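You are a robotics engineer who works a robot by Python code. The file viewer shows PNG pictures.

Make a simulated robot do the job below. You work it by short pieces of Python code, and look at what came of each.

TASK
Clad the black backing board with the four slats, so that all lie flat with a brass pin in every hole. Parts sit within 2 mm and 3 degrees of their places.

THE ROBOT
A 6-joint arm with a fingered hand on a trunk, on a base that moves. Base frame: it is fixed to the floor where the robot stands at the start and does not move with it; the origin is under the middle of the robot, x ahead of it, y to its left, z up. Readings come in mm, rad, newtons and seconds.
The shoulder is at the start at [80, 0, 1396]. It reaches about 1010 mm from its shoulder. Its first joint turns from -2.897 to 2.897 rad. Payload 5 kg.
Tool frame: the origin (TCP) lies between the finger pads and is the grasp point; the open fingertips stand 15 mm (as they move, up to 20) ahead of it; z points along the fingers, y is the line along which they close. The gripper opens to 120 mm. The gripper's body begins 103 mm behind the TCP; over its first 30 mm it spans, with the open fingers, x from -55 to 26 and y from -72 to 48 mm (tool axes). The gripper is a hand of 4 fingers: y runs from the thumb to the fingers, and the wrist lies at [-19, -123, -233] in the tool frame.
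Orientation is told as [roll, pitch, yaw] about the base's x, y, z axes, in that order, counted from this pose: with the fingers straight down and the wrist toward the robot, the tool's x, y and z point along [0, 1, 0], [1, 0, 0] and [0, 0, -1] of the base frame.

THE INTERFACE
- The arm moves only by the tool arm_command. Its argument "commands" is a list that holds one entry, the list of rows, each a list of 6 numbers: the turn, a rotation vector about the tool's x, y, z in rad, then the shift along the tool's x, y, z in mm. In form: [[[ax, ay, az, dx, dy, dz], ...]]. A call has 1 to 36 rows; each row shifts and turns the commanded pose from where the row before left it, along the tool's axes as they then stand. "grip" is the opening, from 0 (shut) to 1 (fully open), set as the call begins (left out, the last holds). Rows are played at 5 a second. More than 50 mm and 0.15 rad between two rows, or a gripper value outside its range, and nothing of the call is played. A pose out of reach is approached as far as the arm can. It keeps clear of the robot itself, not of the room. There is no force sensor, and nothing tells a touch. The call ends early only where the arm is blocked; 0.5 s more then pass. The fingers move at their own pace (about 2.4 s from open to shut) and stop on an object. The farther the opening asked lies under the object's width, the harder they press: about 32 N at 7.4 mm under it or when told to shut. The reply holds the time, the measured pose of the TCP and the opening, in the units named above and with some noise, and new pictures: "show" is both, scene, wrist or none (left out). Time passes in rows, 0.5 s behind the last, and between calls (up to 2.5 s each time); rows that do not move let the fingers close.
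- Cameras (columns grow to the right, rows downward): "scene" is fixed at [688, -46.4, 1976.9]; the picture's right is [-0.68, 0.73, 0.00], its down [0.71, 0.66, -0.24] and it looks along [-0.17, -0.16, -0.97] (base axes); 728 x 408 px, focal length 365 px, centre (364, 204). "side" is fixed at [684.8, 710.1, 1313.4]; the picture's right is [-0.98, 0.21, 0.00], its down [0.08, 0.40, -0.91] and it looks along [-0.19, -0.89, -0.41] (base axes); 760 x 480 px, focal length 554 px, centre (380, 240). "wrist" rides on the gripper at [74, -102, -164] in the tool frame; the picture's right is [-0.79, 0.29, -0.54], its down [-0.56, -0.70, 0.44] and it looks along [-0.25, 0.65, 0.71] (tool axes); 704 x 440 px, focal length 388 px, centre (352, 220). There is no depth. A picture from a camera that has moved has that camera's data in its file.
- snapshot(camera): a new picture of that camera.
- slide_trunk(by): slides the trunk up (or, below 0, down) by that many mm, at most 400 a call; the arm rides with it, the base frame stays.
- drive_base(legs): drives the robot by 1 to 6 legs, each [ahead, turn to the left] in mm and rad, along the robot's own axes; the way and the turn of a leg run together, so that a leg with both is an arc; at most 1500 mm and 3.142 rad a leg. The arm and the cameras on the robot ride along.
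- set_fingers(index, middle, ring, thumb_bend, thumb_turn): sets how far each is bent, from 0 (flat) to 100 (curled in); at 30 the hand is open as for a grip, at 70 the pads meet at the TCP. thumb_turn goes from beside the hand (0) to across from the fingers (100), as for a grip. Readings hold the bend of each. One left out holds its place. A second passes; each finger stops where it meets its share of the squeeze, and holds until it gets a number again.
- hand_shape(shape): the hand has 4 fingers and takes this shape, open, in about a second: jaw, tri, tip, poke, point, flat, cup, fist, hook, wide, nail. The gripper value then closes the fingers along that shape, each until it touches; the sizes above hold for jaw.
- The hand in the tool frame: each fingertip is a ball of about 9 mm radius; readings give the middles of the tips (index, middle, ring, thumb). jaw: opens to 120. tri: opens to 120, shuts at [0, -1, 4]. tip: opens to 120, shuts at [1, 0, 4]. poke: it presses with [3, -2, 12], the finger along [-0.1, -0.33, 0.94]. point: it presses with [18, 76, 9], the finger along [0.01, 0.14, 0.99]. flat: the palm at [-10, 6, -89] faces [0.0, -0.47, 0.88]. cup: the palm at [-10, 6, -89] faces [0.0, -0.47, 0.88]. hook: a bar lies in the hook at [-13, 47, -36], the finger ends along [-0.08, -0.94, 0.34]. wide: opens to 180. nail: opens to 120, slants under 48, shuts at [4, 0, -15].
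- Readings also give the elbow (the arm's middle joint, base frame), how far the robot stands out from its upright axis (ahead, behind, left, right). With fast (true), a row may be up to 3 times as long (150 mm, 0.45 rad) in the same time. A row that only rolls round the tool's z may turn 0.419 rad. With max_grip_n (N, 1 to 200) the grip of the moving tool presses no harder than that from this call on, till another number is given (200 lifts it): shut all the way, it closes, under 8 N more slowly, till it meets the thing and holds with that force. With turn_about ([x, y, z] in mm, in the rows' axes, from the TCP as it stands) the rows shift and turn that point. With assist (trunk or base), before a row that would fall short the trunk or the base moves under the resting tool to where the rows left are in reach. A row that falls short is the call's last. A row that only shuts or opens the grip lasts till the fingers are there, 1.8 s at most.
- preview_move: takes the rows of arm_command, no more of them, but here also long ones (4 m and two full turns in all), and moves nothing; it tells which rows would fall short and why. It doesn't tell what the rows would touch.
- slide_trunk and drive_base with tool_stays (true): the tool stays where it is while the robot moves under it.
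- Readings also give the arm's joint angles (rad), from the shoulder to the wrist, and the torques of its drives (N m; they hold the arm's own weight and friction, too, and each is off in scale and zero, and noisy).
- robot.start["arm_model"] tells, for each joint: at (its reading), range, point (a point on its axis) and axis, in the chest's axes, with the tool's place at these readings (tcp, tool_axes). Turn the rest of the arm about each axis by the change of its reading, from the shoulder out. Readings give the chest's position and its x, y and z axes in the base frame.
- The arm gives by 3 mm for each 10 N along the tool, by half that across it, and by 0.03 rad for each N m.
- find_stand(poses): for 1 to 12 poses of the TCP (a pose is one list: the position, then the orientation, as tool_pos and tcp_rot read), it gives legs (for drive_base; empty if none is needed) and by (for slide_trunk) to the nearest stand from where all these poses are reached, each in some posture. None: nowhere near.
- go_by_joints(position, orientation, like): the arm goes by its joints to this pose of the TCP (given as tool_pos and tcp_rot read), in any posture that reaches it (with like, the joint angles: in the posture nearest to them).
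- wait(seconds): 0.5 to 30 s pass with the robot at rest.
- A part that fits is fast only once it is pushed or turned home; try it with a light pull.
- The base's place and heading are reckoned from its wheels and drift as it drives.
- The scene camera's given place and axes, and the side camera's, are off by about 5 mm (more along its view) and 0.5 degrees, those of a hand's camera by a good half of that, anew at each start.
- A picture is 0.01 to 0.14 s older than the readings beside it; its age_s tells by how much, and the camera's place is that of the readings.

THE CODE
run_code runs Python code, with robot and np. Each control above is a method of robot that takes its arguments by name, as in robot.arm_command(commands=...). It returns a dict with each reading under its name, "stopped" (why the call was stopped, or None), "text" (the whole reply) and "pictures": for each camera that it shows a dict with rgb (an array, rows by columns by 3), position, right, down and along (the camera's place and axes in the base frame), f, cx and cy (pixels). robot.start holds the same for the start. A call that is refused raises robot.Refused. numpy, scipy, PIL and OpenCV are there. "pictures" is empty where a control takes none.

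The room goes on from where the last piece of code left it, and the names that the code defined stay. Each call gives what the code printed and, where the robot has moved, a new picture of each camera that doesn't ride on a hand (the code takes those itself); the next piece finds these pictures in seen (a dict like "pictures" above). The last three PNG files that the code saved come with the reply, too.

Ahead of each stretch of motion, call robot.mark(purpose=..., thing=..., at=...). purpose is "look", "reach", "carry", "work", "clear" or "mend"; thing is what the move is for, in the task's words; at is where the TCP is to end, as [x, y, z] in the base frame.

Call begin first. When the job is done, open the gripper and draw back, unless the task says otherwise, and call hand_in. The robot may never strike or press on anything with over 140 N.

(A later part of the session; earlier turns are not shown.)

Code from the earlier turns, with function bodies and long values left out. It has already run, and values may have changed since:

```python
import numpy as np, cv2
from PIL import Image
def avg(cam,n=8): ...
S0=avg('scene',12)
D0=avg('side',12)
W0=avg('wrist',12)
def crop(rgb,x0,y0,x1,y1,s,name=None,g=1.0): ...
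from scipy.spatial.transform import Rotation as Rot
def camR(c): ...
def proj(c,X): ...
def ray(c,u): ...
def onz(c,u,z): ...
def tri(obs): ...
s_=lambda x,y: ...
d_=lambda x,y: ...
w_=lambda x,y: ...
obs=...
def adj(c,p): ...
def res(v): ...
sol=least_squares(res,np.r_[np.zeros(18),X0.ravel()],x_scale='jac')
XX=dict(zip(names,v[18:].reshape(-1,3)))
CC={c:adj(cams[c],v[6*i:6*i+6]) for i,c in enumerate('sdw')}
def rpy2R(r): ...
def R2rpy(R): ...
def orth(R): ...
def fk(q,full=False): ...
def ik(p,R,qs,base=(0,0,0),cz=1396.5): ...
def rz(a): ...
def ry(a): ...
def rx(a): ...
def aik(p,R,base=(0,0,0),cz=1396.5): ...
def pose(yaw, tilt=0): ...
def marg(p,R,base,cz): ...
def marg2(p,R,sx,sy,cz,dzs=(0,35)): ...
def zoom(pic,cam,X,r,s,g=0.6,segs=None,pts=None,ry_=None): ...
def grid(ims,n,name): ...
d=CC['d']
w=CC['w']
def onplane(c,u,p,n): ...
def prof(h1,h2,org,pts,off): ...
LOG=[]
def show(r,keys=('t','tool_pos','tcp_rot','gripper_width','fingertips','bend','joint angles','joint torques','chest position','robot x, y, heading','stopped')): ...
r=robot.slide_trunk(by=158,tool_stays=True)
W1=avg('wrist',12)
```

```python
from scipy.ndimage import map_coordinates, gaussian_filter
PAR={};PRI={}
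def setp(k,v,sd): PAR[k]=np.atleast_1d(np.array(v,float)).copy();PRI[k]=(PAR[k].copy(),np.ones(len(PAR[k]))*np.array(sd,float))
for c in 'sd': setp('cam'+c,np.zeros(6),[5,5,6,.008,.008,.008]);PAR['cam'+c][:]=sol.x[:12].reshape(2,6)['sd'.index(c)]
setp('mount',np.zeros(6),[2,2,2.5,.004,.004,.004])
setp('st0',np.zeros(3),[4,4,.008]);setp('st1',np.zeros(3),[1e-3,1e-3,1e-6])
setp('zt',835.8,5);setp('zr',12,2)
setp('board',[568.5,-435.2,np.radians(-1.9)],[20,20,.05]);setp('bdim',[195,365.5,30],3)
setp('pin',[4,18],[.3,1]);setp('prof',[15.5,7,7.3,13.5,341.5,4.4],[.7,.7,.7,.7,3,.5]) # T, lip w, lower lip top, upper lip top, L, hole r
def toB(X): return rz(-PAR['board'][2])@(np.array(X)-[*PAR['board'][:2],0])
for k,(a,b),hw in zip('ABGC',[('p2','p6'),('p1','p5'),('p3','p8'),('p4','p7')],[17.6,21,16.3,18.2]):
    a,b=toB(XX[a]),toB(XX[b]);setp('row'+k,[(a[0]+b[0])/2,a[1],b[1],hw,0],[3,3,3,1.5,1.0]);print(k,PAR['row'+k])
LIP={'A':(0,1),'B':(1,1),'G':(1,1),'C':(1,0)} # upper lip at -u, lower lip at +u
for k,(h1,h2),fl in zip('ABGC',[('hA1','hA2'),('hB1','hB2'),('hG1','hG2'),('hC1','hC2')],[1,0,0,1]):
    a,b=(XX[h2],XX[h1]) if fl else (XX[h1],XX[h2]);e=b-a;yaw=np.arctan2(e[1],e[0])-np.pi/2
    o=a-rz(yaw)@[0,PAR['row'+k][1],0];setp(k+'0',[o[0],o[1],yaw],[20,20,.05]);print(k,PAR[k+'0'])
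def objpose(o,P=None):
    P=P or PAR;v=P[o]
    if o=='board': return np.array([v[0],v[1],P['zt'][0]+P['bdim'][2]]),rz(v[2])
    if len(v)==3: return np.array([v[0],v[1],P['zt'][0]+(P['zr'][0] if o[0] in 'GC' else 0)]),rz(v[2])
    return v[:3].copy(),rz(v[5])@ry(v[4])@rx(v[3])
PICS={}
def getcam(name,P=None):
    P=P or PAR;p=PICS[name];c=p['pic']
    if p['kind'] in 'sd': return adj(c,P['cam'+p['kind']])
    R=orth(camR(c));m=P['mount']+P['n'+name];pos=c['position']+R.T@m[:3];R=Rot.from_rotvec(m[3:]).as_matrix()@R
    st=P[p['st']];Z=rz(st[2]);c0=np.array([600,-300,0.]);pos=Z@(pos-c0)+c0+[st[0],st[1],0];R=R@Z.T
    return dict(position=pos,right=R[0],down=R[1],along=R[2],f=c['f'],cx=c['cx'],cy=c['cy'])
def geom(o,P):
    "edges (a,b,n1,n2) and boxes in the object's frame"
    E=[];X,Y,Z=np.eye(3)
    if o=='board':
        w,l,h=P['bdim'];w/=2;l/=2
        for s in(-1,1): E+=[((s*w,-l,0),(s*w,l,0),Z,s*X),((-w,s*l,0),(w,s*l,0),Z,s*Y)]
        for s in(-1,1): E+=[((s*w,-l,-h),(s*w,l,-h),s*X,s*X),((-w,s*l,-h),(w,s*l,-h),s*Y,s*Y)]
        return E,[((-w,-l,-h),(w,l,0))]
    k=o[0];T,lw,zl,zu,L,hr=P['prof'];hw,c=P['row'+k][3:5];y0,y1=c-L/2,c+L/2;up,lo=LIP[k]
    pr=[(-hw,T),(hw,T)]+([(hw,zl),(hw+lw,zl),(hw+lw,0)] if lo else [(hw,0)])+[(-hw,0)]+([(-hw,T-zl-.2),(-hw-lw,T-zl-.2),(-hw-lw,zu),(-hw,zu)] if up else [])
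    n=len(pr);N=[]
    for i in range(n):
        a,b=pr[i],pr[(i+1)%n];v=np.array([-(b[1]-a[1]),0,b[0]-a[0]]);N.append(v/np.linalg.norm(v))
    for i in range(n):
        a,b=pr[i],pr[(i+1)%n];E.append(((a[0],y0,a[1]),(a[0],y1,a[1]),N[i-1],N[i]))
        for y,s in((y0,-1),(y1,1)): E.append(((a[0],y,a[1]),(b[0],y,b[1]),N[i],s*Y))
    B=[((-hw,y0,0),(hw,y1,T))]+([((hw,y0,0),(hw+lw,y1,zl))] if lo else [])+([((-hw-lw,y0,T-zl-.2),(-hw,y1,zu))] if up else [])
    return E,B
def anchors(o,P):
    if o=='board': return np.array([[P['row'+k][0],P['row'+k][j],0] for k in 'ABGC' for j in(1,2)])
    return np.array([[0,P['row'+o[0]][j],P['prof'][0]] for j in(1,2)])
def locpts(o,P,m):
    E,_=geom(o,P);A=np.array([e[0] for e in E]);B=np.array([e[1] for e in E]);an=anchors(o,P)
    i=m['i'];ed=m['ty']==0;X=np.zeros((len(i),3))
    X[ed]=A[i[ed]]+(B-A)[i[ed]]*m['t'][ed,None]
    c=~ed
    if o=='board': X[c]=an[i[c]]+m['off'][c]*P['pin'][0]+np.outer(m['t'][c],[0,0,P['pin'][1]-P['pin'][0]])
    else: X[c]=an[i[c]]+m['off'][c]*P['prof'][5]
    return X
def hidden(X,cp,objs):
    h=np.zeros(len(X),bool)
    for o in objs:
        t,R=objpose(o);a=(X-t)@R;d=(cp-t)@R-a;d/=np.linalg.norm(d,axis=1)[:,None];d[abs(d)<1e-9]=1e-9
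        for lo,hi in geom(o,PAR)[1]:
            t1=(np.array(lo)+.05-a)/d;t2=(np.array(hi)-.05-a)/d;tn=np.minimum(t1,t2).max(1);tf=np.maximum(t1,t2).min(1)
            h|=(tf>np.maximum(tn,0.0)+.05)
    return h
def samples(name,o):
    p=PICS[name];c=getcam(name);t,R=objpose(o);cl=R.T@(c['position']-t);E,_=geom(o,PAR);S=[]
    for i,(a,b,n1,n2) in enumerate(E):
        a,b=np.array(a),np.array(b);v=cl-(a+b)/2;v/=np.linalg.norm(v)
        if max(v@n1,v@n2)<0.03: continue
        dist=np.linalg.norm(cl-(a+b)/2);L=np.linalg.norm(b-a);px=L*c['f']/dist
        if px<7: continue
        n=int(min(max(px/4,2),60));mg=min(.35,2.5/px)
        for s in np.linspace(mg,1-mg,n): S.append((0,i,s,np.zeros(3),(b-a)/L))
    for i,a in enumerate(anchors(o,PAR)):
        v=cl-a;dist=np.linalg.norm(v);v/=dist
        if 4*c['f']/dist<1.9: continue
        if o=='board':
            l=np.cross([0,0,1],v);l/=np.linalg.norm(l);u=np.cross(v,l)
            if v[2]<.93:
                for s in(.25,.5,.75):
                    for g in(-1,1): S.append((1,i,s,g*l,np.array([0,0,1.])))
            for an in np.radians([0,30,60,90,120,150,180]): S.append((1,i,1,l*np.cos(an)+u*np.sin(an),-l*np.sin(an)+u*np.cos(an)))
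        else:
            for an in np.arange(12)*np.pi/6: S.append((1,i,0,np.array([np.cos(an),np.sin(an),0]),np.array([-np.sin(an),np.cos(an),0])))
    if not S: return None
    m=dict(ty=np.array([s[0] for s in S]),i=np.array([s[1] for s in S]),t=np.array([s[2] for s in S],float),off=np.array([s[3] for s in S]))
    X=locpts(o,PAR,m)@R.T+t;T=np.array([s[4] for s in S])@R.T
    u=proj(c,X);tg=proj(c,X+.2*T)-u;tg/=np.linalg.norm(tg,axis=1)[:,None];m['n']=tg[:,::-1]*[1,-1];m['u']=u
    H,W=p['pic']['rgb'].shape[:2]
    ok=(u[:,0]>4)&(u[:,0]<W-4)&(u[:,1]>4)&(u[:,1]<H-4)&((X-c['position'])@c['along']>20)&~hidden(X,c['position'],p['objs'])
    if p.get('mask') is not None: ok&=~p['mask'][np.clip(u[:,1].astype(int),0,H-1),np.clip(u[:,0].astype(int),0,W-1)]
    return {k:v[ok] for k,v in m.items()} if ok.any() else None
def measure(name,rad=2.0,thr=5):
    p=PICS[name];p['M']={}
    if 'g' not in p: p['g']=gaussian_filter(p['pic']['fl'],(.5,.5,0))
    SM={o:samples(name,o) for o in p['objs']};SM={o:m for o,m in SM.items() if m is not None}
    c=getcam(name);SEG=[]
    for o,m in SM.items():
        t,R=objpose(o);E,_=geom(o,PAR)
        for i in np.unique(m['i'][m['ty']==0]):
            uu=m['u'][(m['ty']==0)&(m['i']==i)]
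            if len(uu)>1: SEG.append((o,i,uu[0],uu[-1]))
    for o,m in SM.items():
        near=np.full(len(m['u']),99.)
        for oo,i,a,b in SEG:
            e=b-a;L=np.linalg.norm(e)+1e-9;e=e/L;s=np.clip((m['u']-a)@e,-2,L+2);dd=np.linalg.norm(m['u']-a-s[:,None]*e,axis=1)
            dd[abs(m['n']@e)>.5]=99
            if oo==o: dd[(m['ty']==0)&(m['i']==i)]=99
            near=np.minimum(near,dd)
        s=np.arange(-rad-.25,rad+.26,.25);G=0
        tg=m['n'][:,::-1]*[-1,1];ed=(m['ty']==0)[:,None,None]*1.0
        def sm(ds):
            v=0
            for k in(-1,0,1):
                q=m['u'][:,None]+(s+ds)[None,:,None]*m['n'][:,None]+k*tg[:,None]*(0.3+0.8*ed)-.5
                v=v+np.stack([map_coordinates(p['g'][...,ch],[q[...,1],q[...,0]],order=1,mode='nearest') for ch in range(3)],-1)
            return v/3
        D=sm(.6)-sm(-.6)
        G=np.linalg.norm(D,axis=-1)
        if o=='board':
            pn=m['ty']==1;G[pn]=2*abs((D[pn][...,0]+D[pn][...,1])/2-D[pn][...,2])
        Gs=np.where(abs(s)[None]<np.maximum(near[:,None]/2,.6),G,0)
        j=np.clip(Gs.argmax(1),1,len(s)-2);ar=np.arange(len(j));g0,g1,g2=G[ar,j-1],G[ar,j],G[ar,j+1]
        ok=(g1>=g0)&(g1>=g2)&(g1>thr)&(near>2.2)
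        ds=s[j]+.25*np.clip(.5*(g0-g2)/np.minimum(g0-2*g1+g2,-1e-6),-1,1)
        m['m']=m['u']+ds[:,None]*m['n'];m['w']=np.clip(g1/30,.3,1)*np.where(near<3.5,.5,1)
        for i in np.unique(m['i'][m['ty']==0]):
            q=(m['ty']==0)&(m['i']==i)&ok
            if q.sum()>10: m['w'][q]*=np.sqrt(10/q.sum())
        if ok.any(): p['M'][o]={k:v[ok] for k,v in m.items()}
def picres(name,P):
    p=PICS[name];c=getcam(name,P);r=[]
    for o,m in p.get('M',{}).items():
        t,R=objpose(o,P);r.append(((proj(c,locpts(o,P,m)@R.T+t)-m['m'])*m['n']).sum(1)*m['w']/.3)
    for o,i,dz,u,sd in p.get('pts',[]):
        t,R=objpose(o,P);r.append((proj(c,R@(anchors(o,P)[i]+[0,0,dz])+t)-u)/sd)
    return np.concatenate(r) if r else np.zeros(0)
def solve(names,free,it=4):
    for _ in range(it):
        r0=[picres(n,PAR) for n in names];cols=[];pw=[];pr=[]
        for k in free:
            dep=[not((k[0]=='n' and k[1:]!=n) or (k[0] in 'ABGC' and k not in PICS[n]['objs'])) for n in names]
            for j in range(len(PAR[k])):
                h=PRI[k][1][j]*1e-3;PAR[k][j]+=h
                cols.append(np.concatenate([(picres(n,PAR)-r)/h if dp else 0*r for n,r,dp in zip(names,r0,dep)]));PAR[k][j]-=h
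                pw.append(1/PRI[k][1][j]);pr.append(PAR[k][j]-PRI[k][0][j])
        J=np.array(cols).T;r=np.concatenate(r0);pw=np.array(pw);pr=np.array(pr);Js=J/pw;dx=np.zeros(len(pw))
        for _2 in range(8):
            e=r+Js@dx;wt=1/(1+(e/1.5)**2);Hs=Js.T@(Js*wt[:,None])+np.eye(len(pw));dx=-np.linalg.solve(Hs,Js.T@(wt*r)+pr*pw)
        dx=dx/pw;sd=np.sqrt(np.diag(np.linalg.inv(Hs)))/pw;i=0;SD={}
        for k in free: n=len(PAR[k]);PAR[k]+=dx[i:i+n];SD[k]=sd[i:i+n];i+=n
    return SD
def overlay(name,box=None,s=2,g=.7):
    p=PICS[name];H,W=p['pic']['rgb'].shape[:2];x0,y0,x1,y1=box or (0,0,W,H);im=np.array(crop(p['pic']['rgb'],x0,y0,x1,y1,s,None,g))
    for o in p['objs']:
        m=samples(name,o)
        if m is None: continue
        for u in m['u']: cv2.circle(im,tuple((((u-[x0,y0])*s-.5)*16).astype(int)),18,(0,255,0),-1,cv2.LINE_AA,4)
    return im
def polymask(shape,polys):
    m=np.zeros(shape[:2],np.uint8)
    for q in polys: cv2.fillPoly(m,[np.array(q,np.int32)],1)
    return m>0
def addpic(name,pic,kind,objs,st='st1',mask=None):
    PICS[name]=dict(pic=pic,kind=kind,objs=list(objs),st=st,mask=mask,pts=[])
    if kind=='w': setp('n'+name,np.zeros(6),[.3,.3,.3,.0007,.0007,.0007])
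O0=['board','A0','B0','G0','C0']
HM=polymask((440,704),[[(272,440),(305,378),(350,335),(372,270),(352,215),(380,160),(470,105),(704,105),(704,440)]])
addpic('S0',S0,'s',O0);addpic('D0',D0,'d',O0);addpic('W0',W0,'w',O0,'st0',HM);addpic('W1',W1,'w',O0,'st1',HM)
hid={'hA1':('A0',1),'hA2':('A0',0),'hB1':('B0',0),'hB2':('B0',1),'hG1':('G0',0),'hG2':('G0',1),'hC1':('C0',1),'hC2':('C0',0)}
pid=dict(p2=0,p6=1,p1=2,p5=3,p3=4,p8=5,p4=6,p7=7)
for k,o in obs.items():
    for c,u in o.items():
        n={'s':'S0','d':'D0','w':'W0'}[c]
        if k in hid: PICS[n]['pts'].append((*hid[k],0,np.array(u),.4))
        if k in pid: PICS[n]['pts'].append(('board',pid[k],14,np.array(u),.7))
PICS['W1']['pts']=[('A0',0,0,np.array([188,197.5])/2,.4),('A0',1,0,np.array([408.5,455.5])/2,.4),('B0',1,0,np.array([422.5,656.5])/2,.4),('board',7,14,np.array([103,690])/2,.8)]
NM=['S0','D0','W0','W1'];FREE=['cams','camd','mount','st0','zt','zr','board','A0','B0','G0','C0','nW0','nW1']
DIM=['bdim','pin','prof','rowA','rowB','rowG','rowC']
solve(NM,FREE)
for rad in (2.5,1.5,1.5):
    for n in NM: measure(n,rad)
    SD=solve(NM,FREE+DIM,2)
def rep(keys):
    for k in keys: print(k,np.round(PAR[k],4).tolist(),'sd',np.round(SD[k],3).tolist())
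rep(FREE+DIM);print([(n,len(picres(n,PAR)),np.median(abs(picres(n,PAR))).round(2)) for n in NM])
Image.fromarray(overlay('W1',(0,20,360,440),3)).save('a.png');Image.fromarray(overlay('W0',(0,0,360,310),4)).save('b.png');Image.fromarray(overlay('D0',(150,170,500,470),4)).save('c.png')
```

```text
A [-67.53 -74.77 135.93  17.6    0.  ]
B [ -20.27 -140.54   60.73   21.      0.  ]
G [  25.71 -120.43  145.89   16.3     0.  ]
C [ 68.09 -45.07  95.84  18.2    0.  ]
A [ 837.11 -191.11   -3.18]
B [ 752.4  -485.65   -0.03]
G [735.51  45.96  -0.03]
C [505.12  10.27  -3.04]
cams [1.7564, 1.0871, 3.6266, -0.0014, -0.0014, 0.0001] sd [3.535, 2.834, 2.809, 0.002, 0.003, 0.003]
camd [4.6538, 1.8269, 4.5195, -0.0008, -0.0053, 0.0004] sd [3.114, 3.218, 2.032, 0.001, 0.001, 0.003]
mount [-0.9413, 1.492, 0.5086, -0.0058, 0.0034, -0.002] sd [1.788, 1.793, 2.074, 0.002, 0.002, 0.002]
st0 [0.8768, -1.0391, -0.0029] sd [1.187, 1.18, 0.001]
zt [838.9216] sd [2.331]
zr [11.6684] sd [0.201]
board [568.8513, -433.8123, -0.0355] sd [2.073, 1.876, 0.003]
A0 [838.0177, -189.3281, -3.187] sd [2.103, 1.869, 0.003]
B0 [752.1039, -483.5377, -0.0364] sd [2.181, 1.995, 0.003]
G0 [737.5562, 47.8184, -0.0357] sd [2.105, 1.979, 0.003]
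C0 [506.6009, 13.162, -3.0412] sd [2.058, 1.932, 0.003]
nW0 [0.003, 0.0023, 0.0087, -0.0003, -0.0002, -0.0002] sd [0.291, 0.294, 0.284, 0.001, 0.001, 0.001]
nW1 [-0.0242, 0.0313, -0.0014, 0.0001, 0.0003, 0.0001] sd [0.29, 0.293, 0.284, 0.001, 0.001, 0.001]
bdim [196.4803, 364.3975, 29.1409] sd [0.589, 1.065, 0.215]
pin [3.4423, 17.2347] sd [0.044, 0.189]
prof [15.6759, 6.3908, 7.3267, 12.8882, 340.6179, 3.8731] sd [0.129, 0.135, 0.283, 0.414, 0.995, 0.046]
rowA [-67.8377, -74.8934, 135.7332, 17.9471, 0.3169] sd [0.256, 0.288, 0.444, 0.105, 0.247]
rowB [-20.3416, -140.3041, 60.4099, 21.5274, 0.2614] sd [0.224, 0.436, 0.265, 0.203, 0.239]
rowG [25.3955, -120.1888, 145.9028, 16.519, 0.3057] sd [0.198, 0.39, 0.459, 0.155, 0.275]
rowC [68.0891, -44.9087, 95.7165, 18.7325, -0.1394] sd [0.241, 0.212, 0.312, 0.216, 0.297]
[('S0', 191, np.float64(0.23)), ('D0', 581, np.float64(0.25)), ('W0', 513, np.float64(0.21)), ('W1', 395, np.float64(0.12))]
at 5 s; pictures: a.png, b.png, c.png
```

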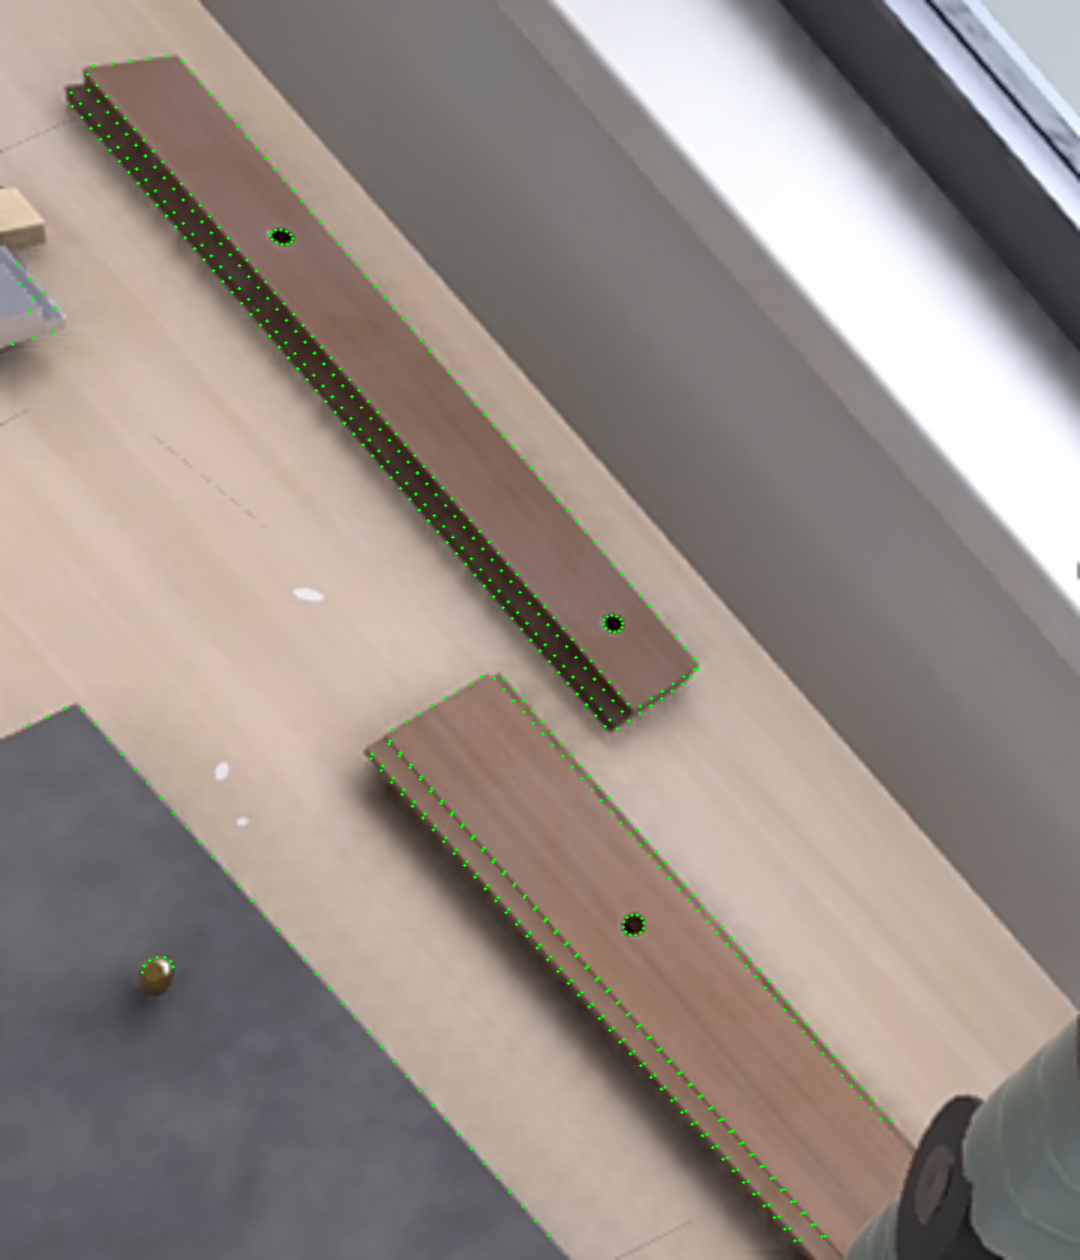

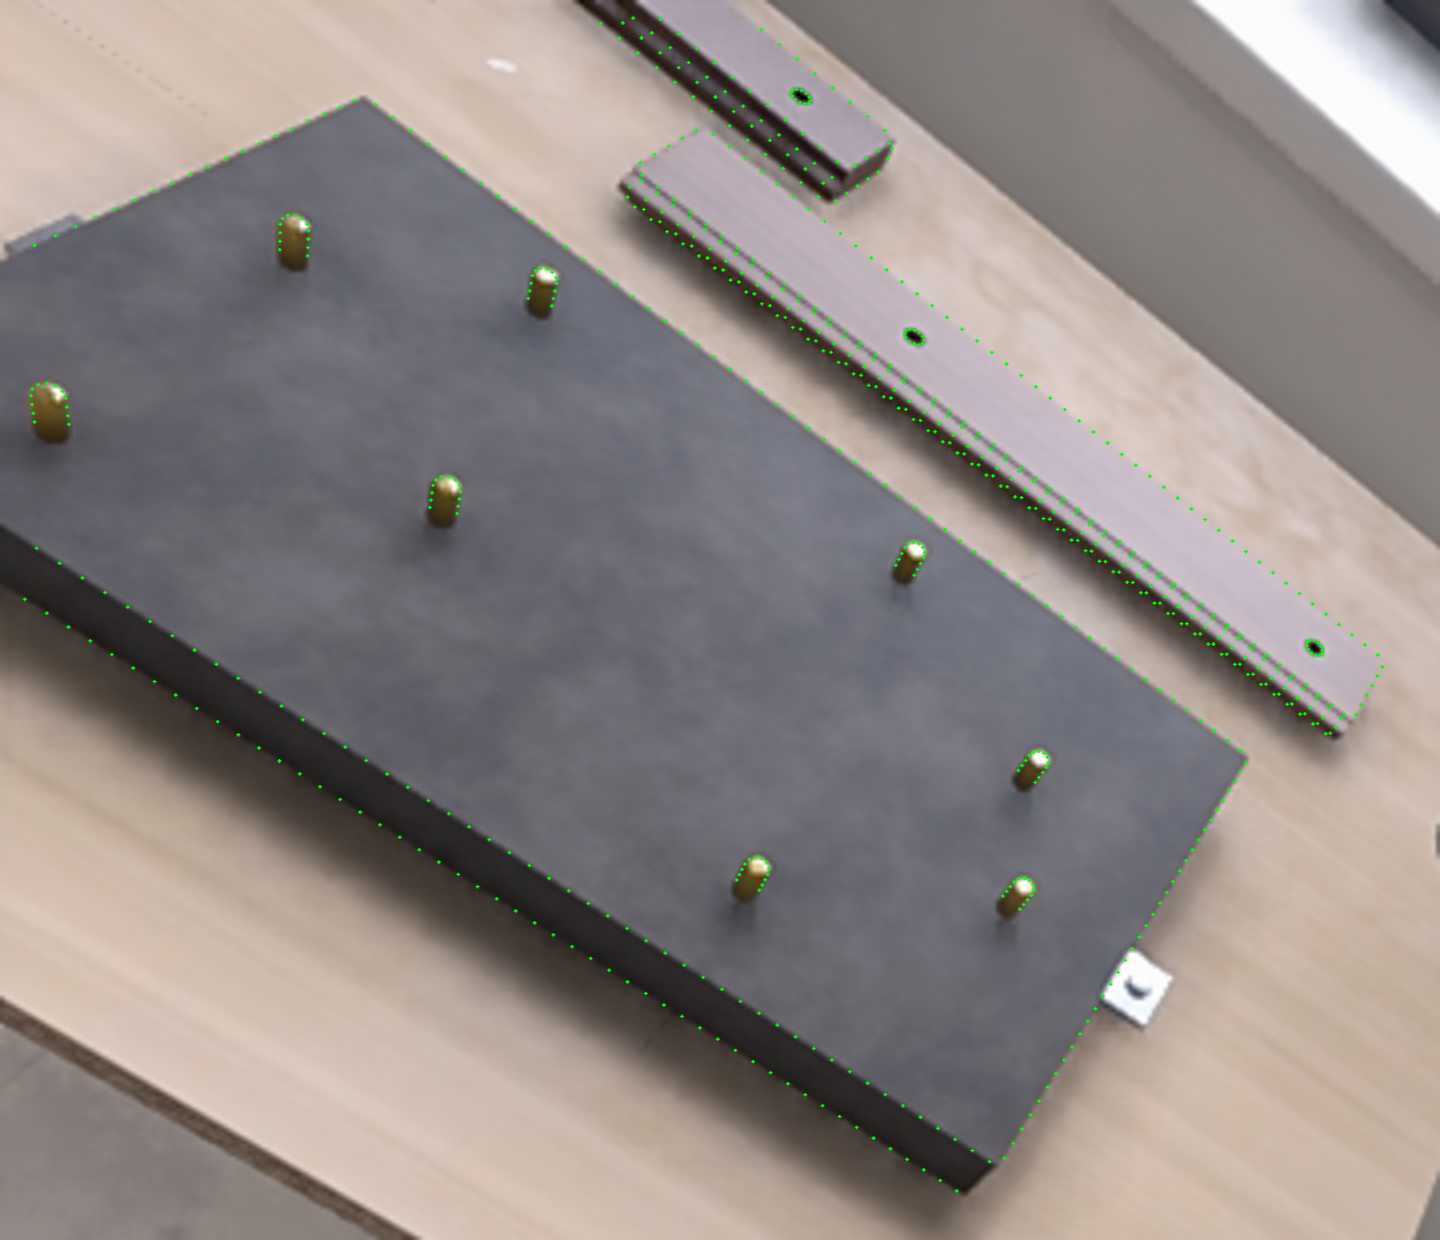

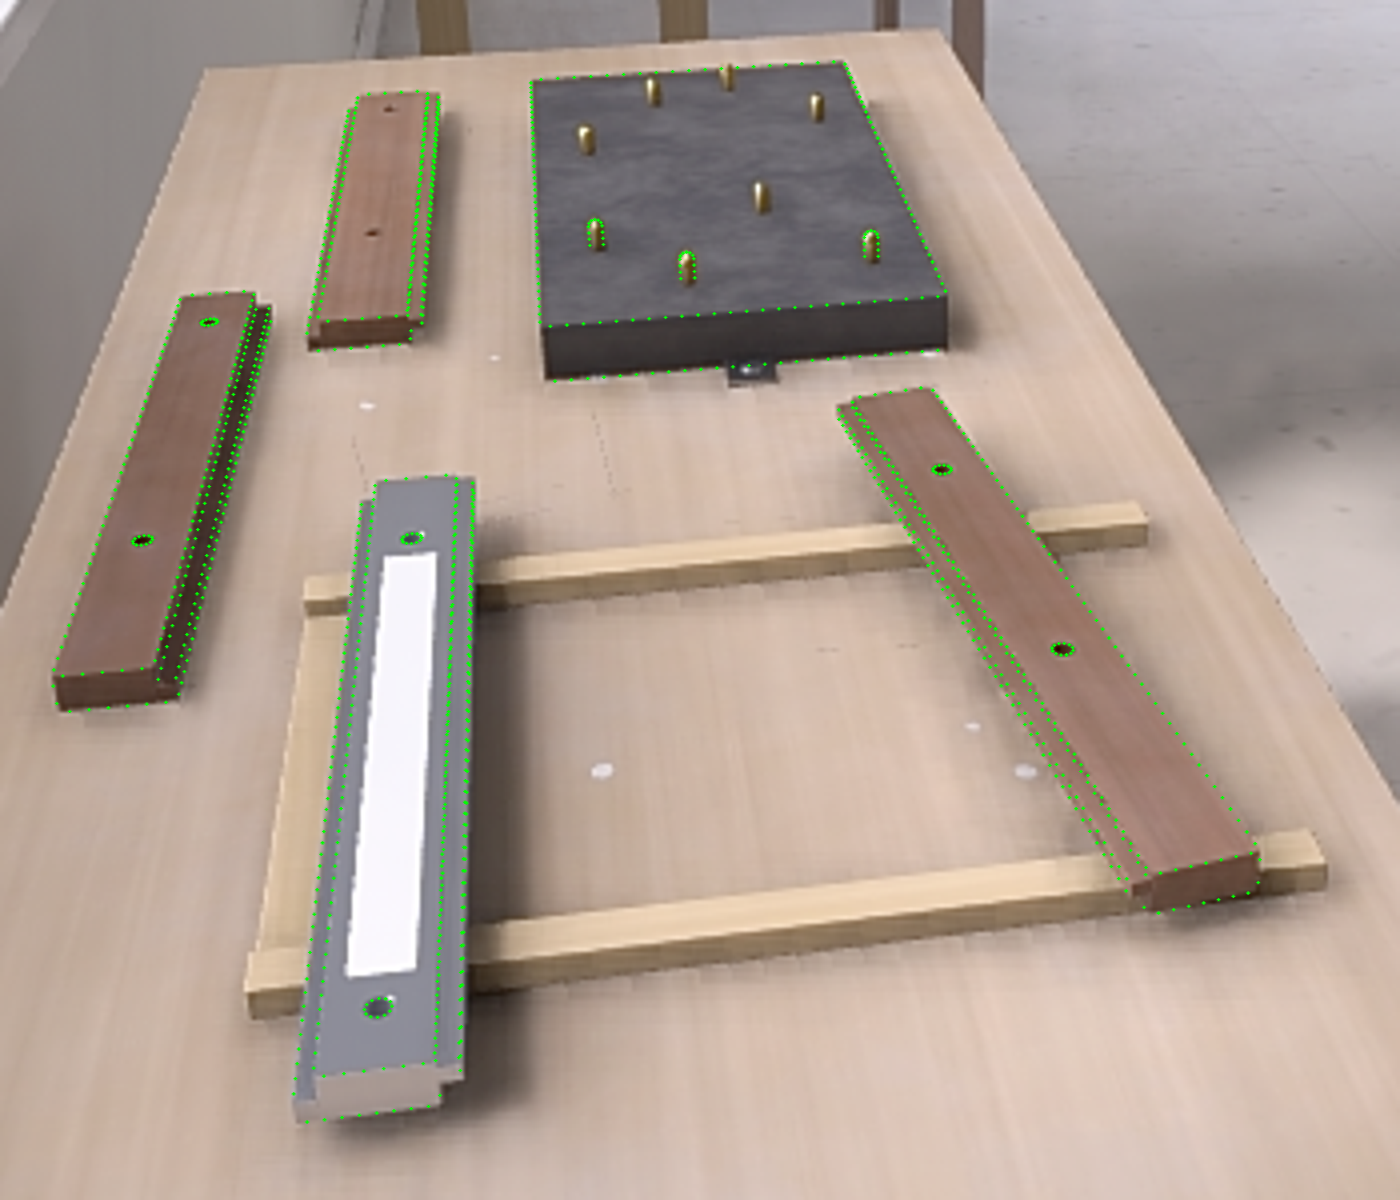

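```python
from scipy.spatial.transform import Slerp
from scipy.ndimage import gaussian_filter1d
def meas(r): return np.array(r['tool_pos'],float),rpy2R(r['tcp_rot'])
CMD=list(meas(r))
def plan(wps,v=42,w=.13,blend=0,ramp=2.0):
    "wps: list of (pos,R); neighbours under 170 deg apart"
    P=[CMD[0]]+[np.array(a,float) for a,b in wps];Rs=[CMD[1]]+[b for a,b in wps]
    v=np.ones(len(wps))*v
    T=[0]
    for i in range(len(wps)): T.append(T[-1]+max(np.linalg.norm(P[i+1]-P[i])/v[i],Rot.from_matrix(Rs[i].T@Rs[i+1]).magnitude()/w,1e-3))
    tt=np.linspace(0,T[-1],600);pp=np.stack([np.interp(tt,T,np.array(P)[:,k]) for k in range(3)],1)
    qq=Slerp(T,Rot.from_matrix(np.array(Rs)))(np.clip(tt,0,T[-1])).as_quat()
    for i in range(1,len(qq)):
        if qq[i]@qq[i-1]<0: qq[i]*=-1
    if blend:
        sg=blend/T[-1]*600
        def sm(a):
            b=np.concatenate([2*a[0]-a[:0:-1],a,2*a[-1]-a[-2::-1]]);return gaussian_filter1d(b,sg,axis=0)[599:1199]
        pp=sm(pp);qq=sm(qq)
    n=int(np.ceil(T[-1]+min(ramp,T[-1])));k=np.arange(n)+.5;sp=np.minimum(1,np.minimum(k,n-k)/max(ramp,1e-3));s=np.cumsum(sp)/sp.sum()*T[-1]
    out=[(np.array([np.interp(x,tt,pp[:,j]) for j in range(3)]),Rot.from_quat([np.interp(x,tt,qq[:,j]) for j in range(4)]).as_matrix()) for x in s]
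    out[-1]=(P[-1],Rs[-1]);return out
def torows(ps):
    p,R=CMD;rows=[]
    for a,b in ps:
        rows.append([float(x) for x in np.r_[Rot.from_matrix(R.T@b).as_rotvec(),R.T@(a-p)]]);p,R=a,b
    return rows
def check(ps,cz=None):
    r=LOG[-1];ch=r['chest position'];ax=r['chest axes'][0];base=(ch[0],ch[1],np.arctan2(ax[1],ax[0]));Q=[];Ds=[]
    for a,b in ps:
        q,D=aik(a,b,base,cz or ch[2]);Ds.append(D);Q.append(q if q is not None else np.full(7,np.nan))
    Q=np.array(Q);print('rows',len(ps),'Dmax %.0f'%max(Ds),'qmin',Q.min(0),'qmax',Q.max(0),'step',abs(np.diff(Q,axis=0)).max(0) if len(Q)>1 else '');return Q
def play(ps,hold=0,quiet=False,**kw):
    rows=torows(ps)+[[0.]*6]*hold
    r=robot.arm_command(commands=[rows],**kw)
    if ps: CMD[0],CMD[1]=ps[-1]
    if quiet: LOG.append(r)
    else: show(r,('t','tool_pos','gripper_width','fingertips','joint angles','joint torques','chest position','stopped'))
    p,R=meas(r);print('  err',p-CMD[0],np.degrees(Rot.from_matrix(R@CMD[1].T).as_rotvec()),r['stopped'] or '')
    if 'short' in r['text']: print(r['text'])
    return r
def tips(r):
    p,R=meas(r);return np.array(r['fingertips'])@R.T+p
yA=np.degrees(PAR['A0'][2])+180;RA=pose(yA,3.5)
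ps=plan([([837.5,-189.3,915],RA)]);check(ps)
print(robot.preview_move(commands=[torows(ps)])['text'])
robot.mark(purpose='reach',thing='first slat (dark, lower lip only)',at=[837.5,-189.3,861])
r=play(ps,grip=58/120);print(tips(r))
W2=avg('wrist',12);W2['r']=r;D2=avg('side',8);S2=avg('scene',8)
Image.fromarray(W2['rgb']).resize((1408,880),Image.BICUBIC).save('a.png')
grid([zoom(D2,getcam('D0'),[837,-189,890],50,8,pts=tips(r)),zoom(S2,getcam('S0'),[837,-189,890],50,8,pts=tips(r))],2,'b.png')
```

```text
rows 11 Dmax 677 qmin [ 0.8   0.39  0.    1.11  0.28 -1.69 -1.17] qmax [ 1.32  0.8   0.    1.32  0.62 -1.06 -0.53] step [0.07 0.07 0.   0.06 0.05 0.09 0.09]
every row is in reach
fingertips at the last pose, as now bent (base frame): [[906.0, -184.0, 907.0], [905.0, -206.0, 906.0], [905.0, -228.0, 911.0], [768.0, -185.0, 917.0]]
  t 7.8
  tool_pos [838.1, -190.3, 914.7]
  gripper_width 58.2
  fingertips [[8.2, 38.4, 4.9], [-14.9, 37.7, 5.2], [-35.4, 40.0, -0.2], [-0.6, -39.3, 3.4]]
  joint angles [0.798, 0.389, 0.0, 1.19, 0.279, -1.061, -0.525]
  joint torques [3.62, 22.07, 1.43, 9.43, 0.34, 0.79, -0.15]
  chest position [187.0, 27.7, 1552.0]
  stopped None
  err [ 0.6 -1.  -0.3] [-0.17  0.   -0.08] 
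[[ 876.47 -183.91  907.44]
 [ 874.67 -206.95  907.26]
 [ 876.34 -227.54  912.57]
 [ 798.68 -189.06  913.7 ]]
at 8 s; pictures: scene, side, a.png, b.png
```

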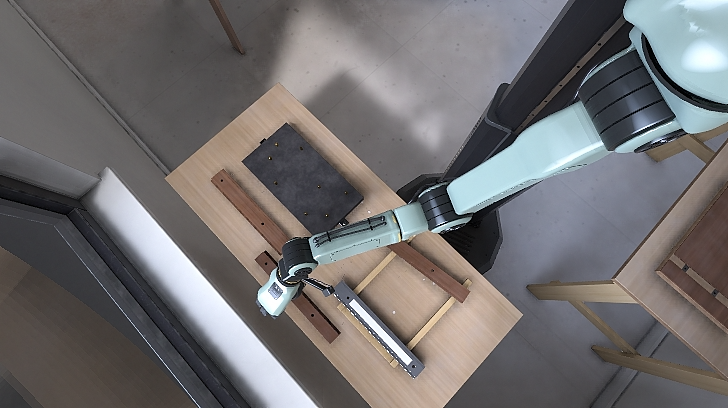

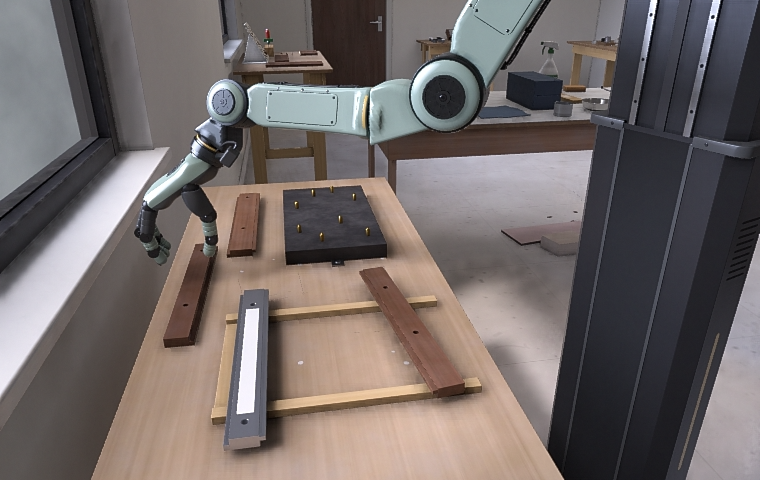

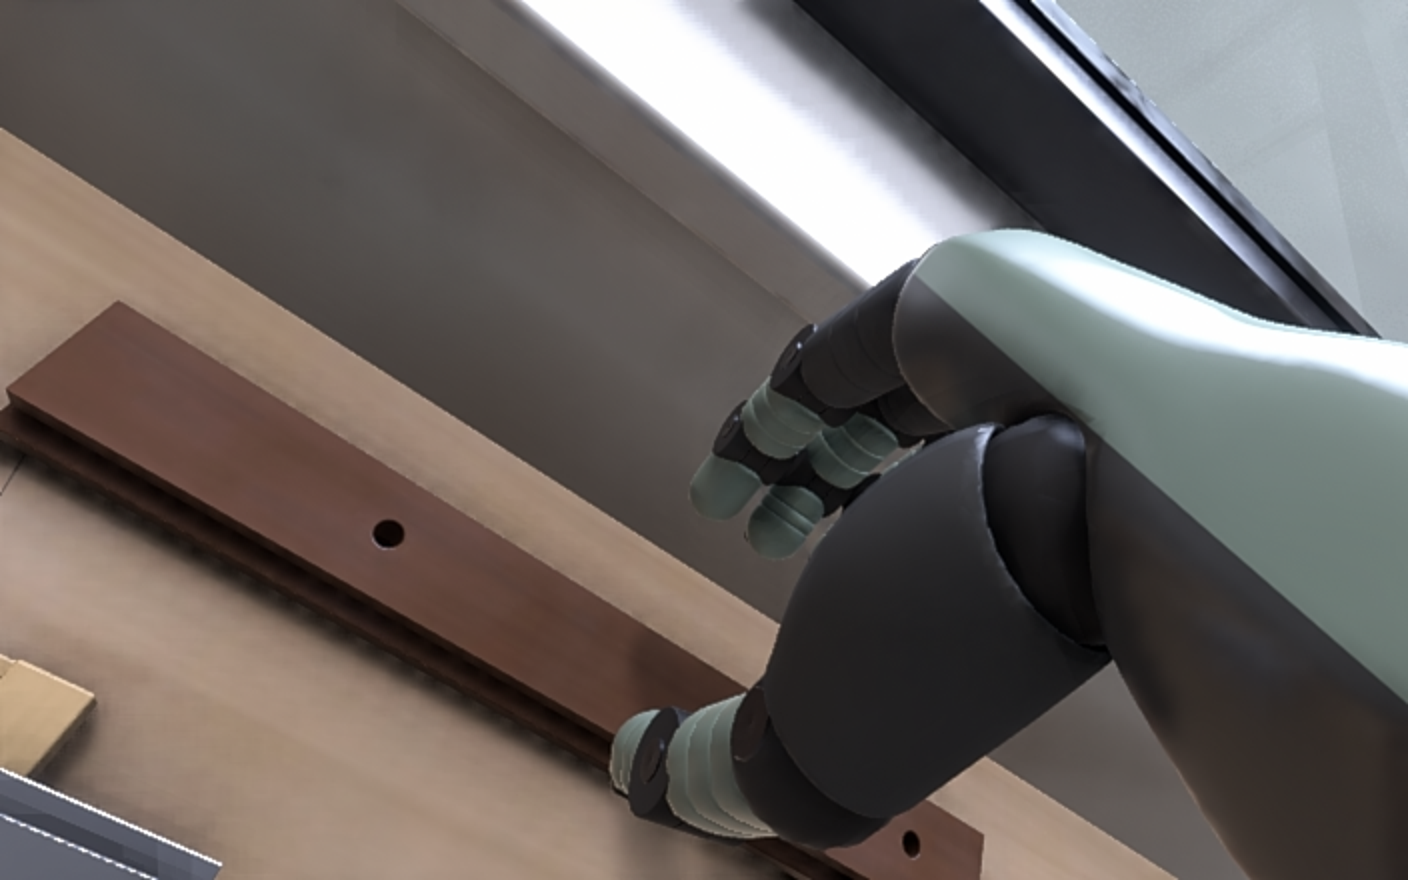

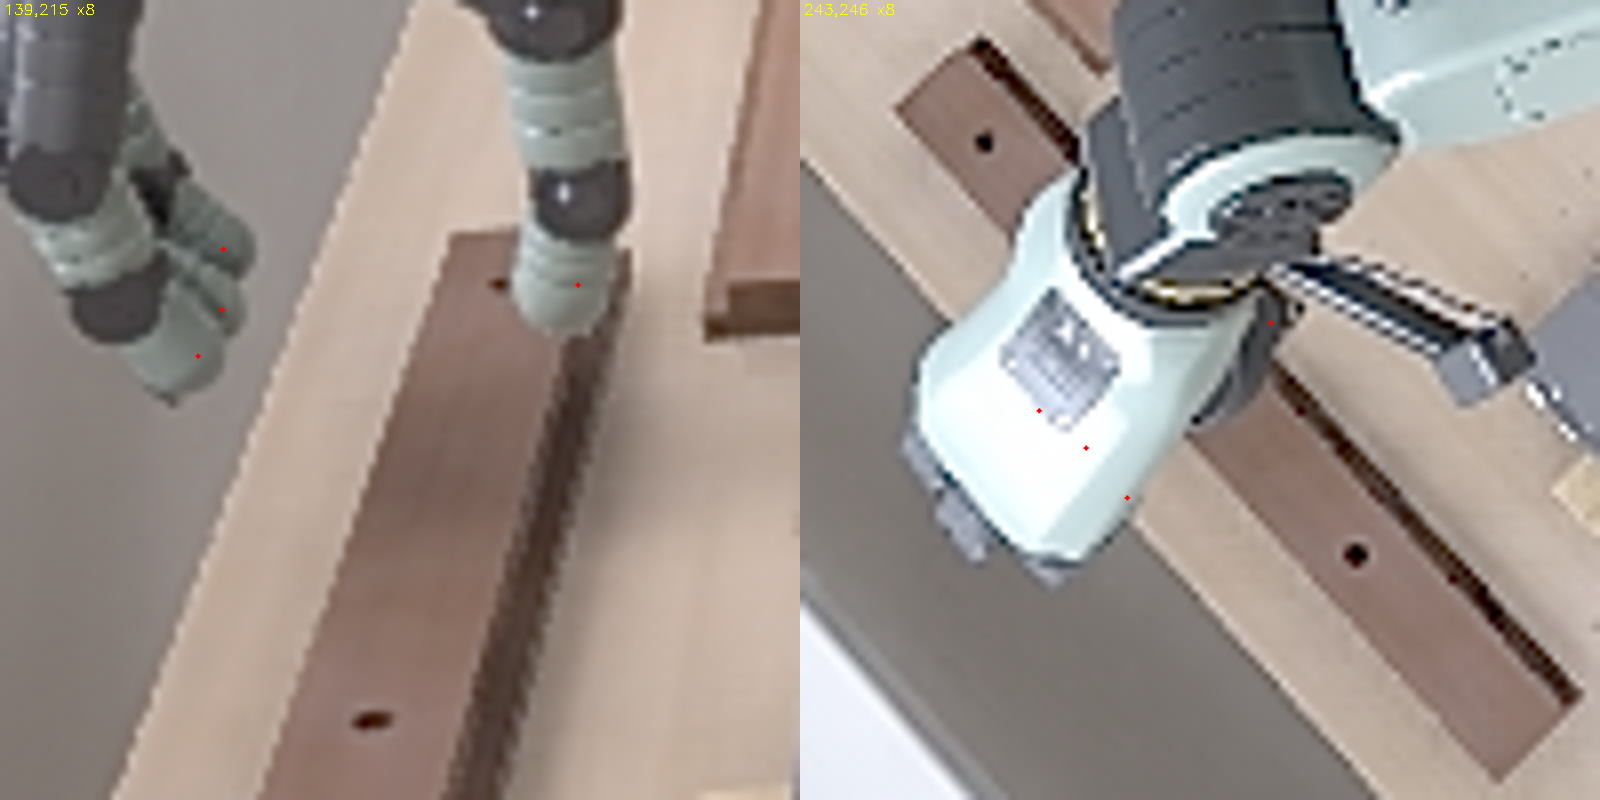

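```python
HM2=polymask((440,704),[[(298,400),(302,355),(330,346),(376,335),(382,290),(338,258),(345,215),(385,165),(470,105),(704,105),(704,440),(600,440),(470,392),(432,430),(380,428)]])
addpic('W2',W2,'w',O0,'st1',HM2)
PICS['W2']['pts']=[('A0',0,0,np.array([388.5,535])/2,.4),('A0',1,0,np.array([911,844])/2,.4)]
NM.append('W2');FREE.append('nW2');solve(NM,FREE)
for rad in (2.5,1.5):
    for n in NM: measure(n,rad)
    SD=solve(NM,FREE+DIM,2)
rep(FREE+DIM)
def tipzoom(pic,cam,X,r=22,s=12,rad=9):
    im=zoom(pic,cam,X,r,s,.7,pts=[X]);u=proj(cam,X);H,W=pic['rgb'].shape[:2]
    x0=min(max(int(u[0]-r),0),W-2*r);y0=min(max(int(u[1]-r),0),H-2*r)
    v=X-cam['position'];v/=np.linalg.norm(v);a=np.cross(v,[0,0,1]);a/=np.linalg.norm(a);b=np.cross(v,a)
    for t in np.arange(24)*np.pi/12:
        q=(proj(cam,X+rad*(a*np.cos(t)+b*np.sin(t)))-[x0,y0])*s-.5;cv2.circle(im,tuple((q*16).astype(int)),24,(255,255,0),-1,cv2.LINE_AA,4)
    return im
T2=tips(W2['r']);T1=tips(W1['r']);T0=tips(robot.start)
grid([tipzoom(W2,getcam('W2'),T2[i],30,8) for i in(0,1,3)]+[tipzoom(W1,getcam('W1'),T1[i],30,8) for i in(0,1,3)],3,'a.png')
grid([tipzoom(D2,getcam('D0'),T2[i],15,16) for i in(0,3)]+[tipzoom(D0,getcam('D0'),T0[i],15,16) for i in(0,3)]+[tipzoom(S0,getcam('S0'),T0[i],15,16) for i in(0,3)],2,'b.png')
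Image.fromarray(overlay('W2',(0,130,520,440),3)).save('c.png')
```

```text
cams [-0.0372, 2.3405, 1.609, -0.0008, -0.0005, 0.0041] sd [3.447, 2.683, 2.382, 0.002, 0.003, 0.002]
camd [-1.0523, 1.0591, 4.8141, -0.0007, -0.0052, 0.0044] sd [2.426, 2.26, 2.011, 0.001, 0.001, 0.002]
mount [-2.8059, -1.0637, -0.421, -0.0073, 0.0052, 0.0015] sd [1.588, 1.492, 1.749, 0.001, 0.001, 0.001]
st0 [1.2875, -1.9585, -0.0034] sd [1.019, 1.065, 0.001]
zt [840.7524] sd [1.87]
zr [11.6833] sd [0.19]
board [568.0924, -430.9746, -0.0315] sd [1.525, 1.538, 0.002]
A0 [835.3521, -186.2537, -3.1833] sd [1.399, 1.384, 0.002]
B0 [750.9551, -479.9414, -0.0322] sd [1.455, 1.377, 0.002]
G0 [734.1851, 49.5403, -0.0321] sd [1.575, 1.617, 0.002]
C0 [504.2495, 14.0987, -3.0373] sd [1.701, 1.807, 0.002]
nW0 [-0.0154, 0.0224, 0.0421, -0.0003, -0.0002, -0.0002] sd [0.29, 0.293, 0.282, 0.001, 0.001, 0.001]
nW1 [-0.1426, 0.1906, -0.0968, 0.0005, 0.0006, -0.0001] sd [0.284, 0.283, 0.279, 0.001, 0.001, 0.001]
nW2 [0.0949, -0.2369, 0.0486, -0.0004, -0.0002, 0.0003] sd [0.29, 0.284, 0.287, 0.001, 0.001, 0.001]
bdim [195.7782, 363.1654, 29.1265] sd [0.331, 0.535, 0.187]
pin [3.4297, 17.1942] sd [0.043, 0.184]
prof [15.6333, 6.5655, 7.3054, 12.9382, 339.3837, 4.0035] sd [0.122, 0.085, 0.225, 0.409, 0.49, 0.034]
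rowA [-67.6029, -74.5552, 135.3396, 17.8768, 0.4736] sd [0.198, 0.21, 0.234, 0.048, 0.208]
rowB [-20.2518, -139.8032, 60.2761, 21.3604, 0.3797] sd [0.22, 0.26, 0.192, 0.19, 0.224]
rowG [25.2822, -119.7588, 145.4113, 16.3866, 0.3584] sd [0.185, 0.249, 0.261, 0.145, 0.272]
rowC [67.8366, -44.7404, 95.3829, 18.6635, -0.1669] sd [0.173, 0.177, 0.198, 0.211, 0.296]
at 8 s; pictures: a.png, b.png, c.png
```

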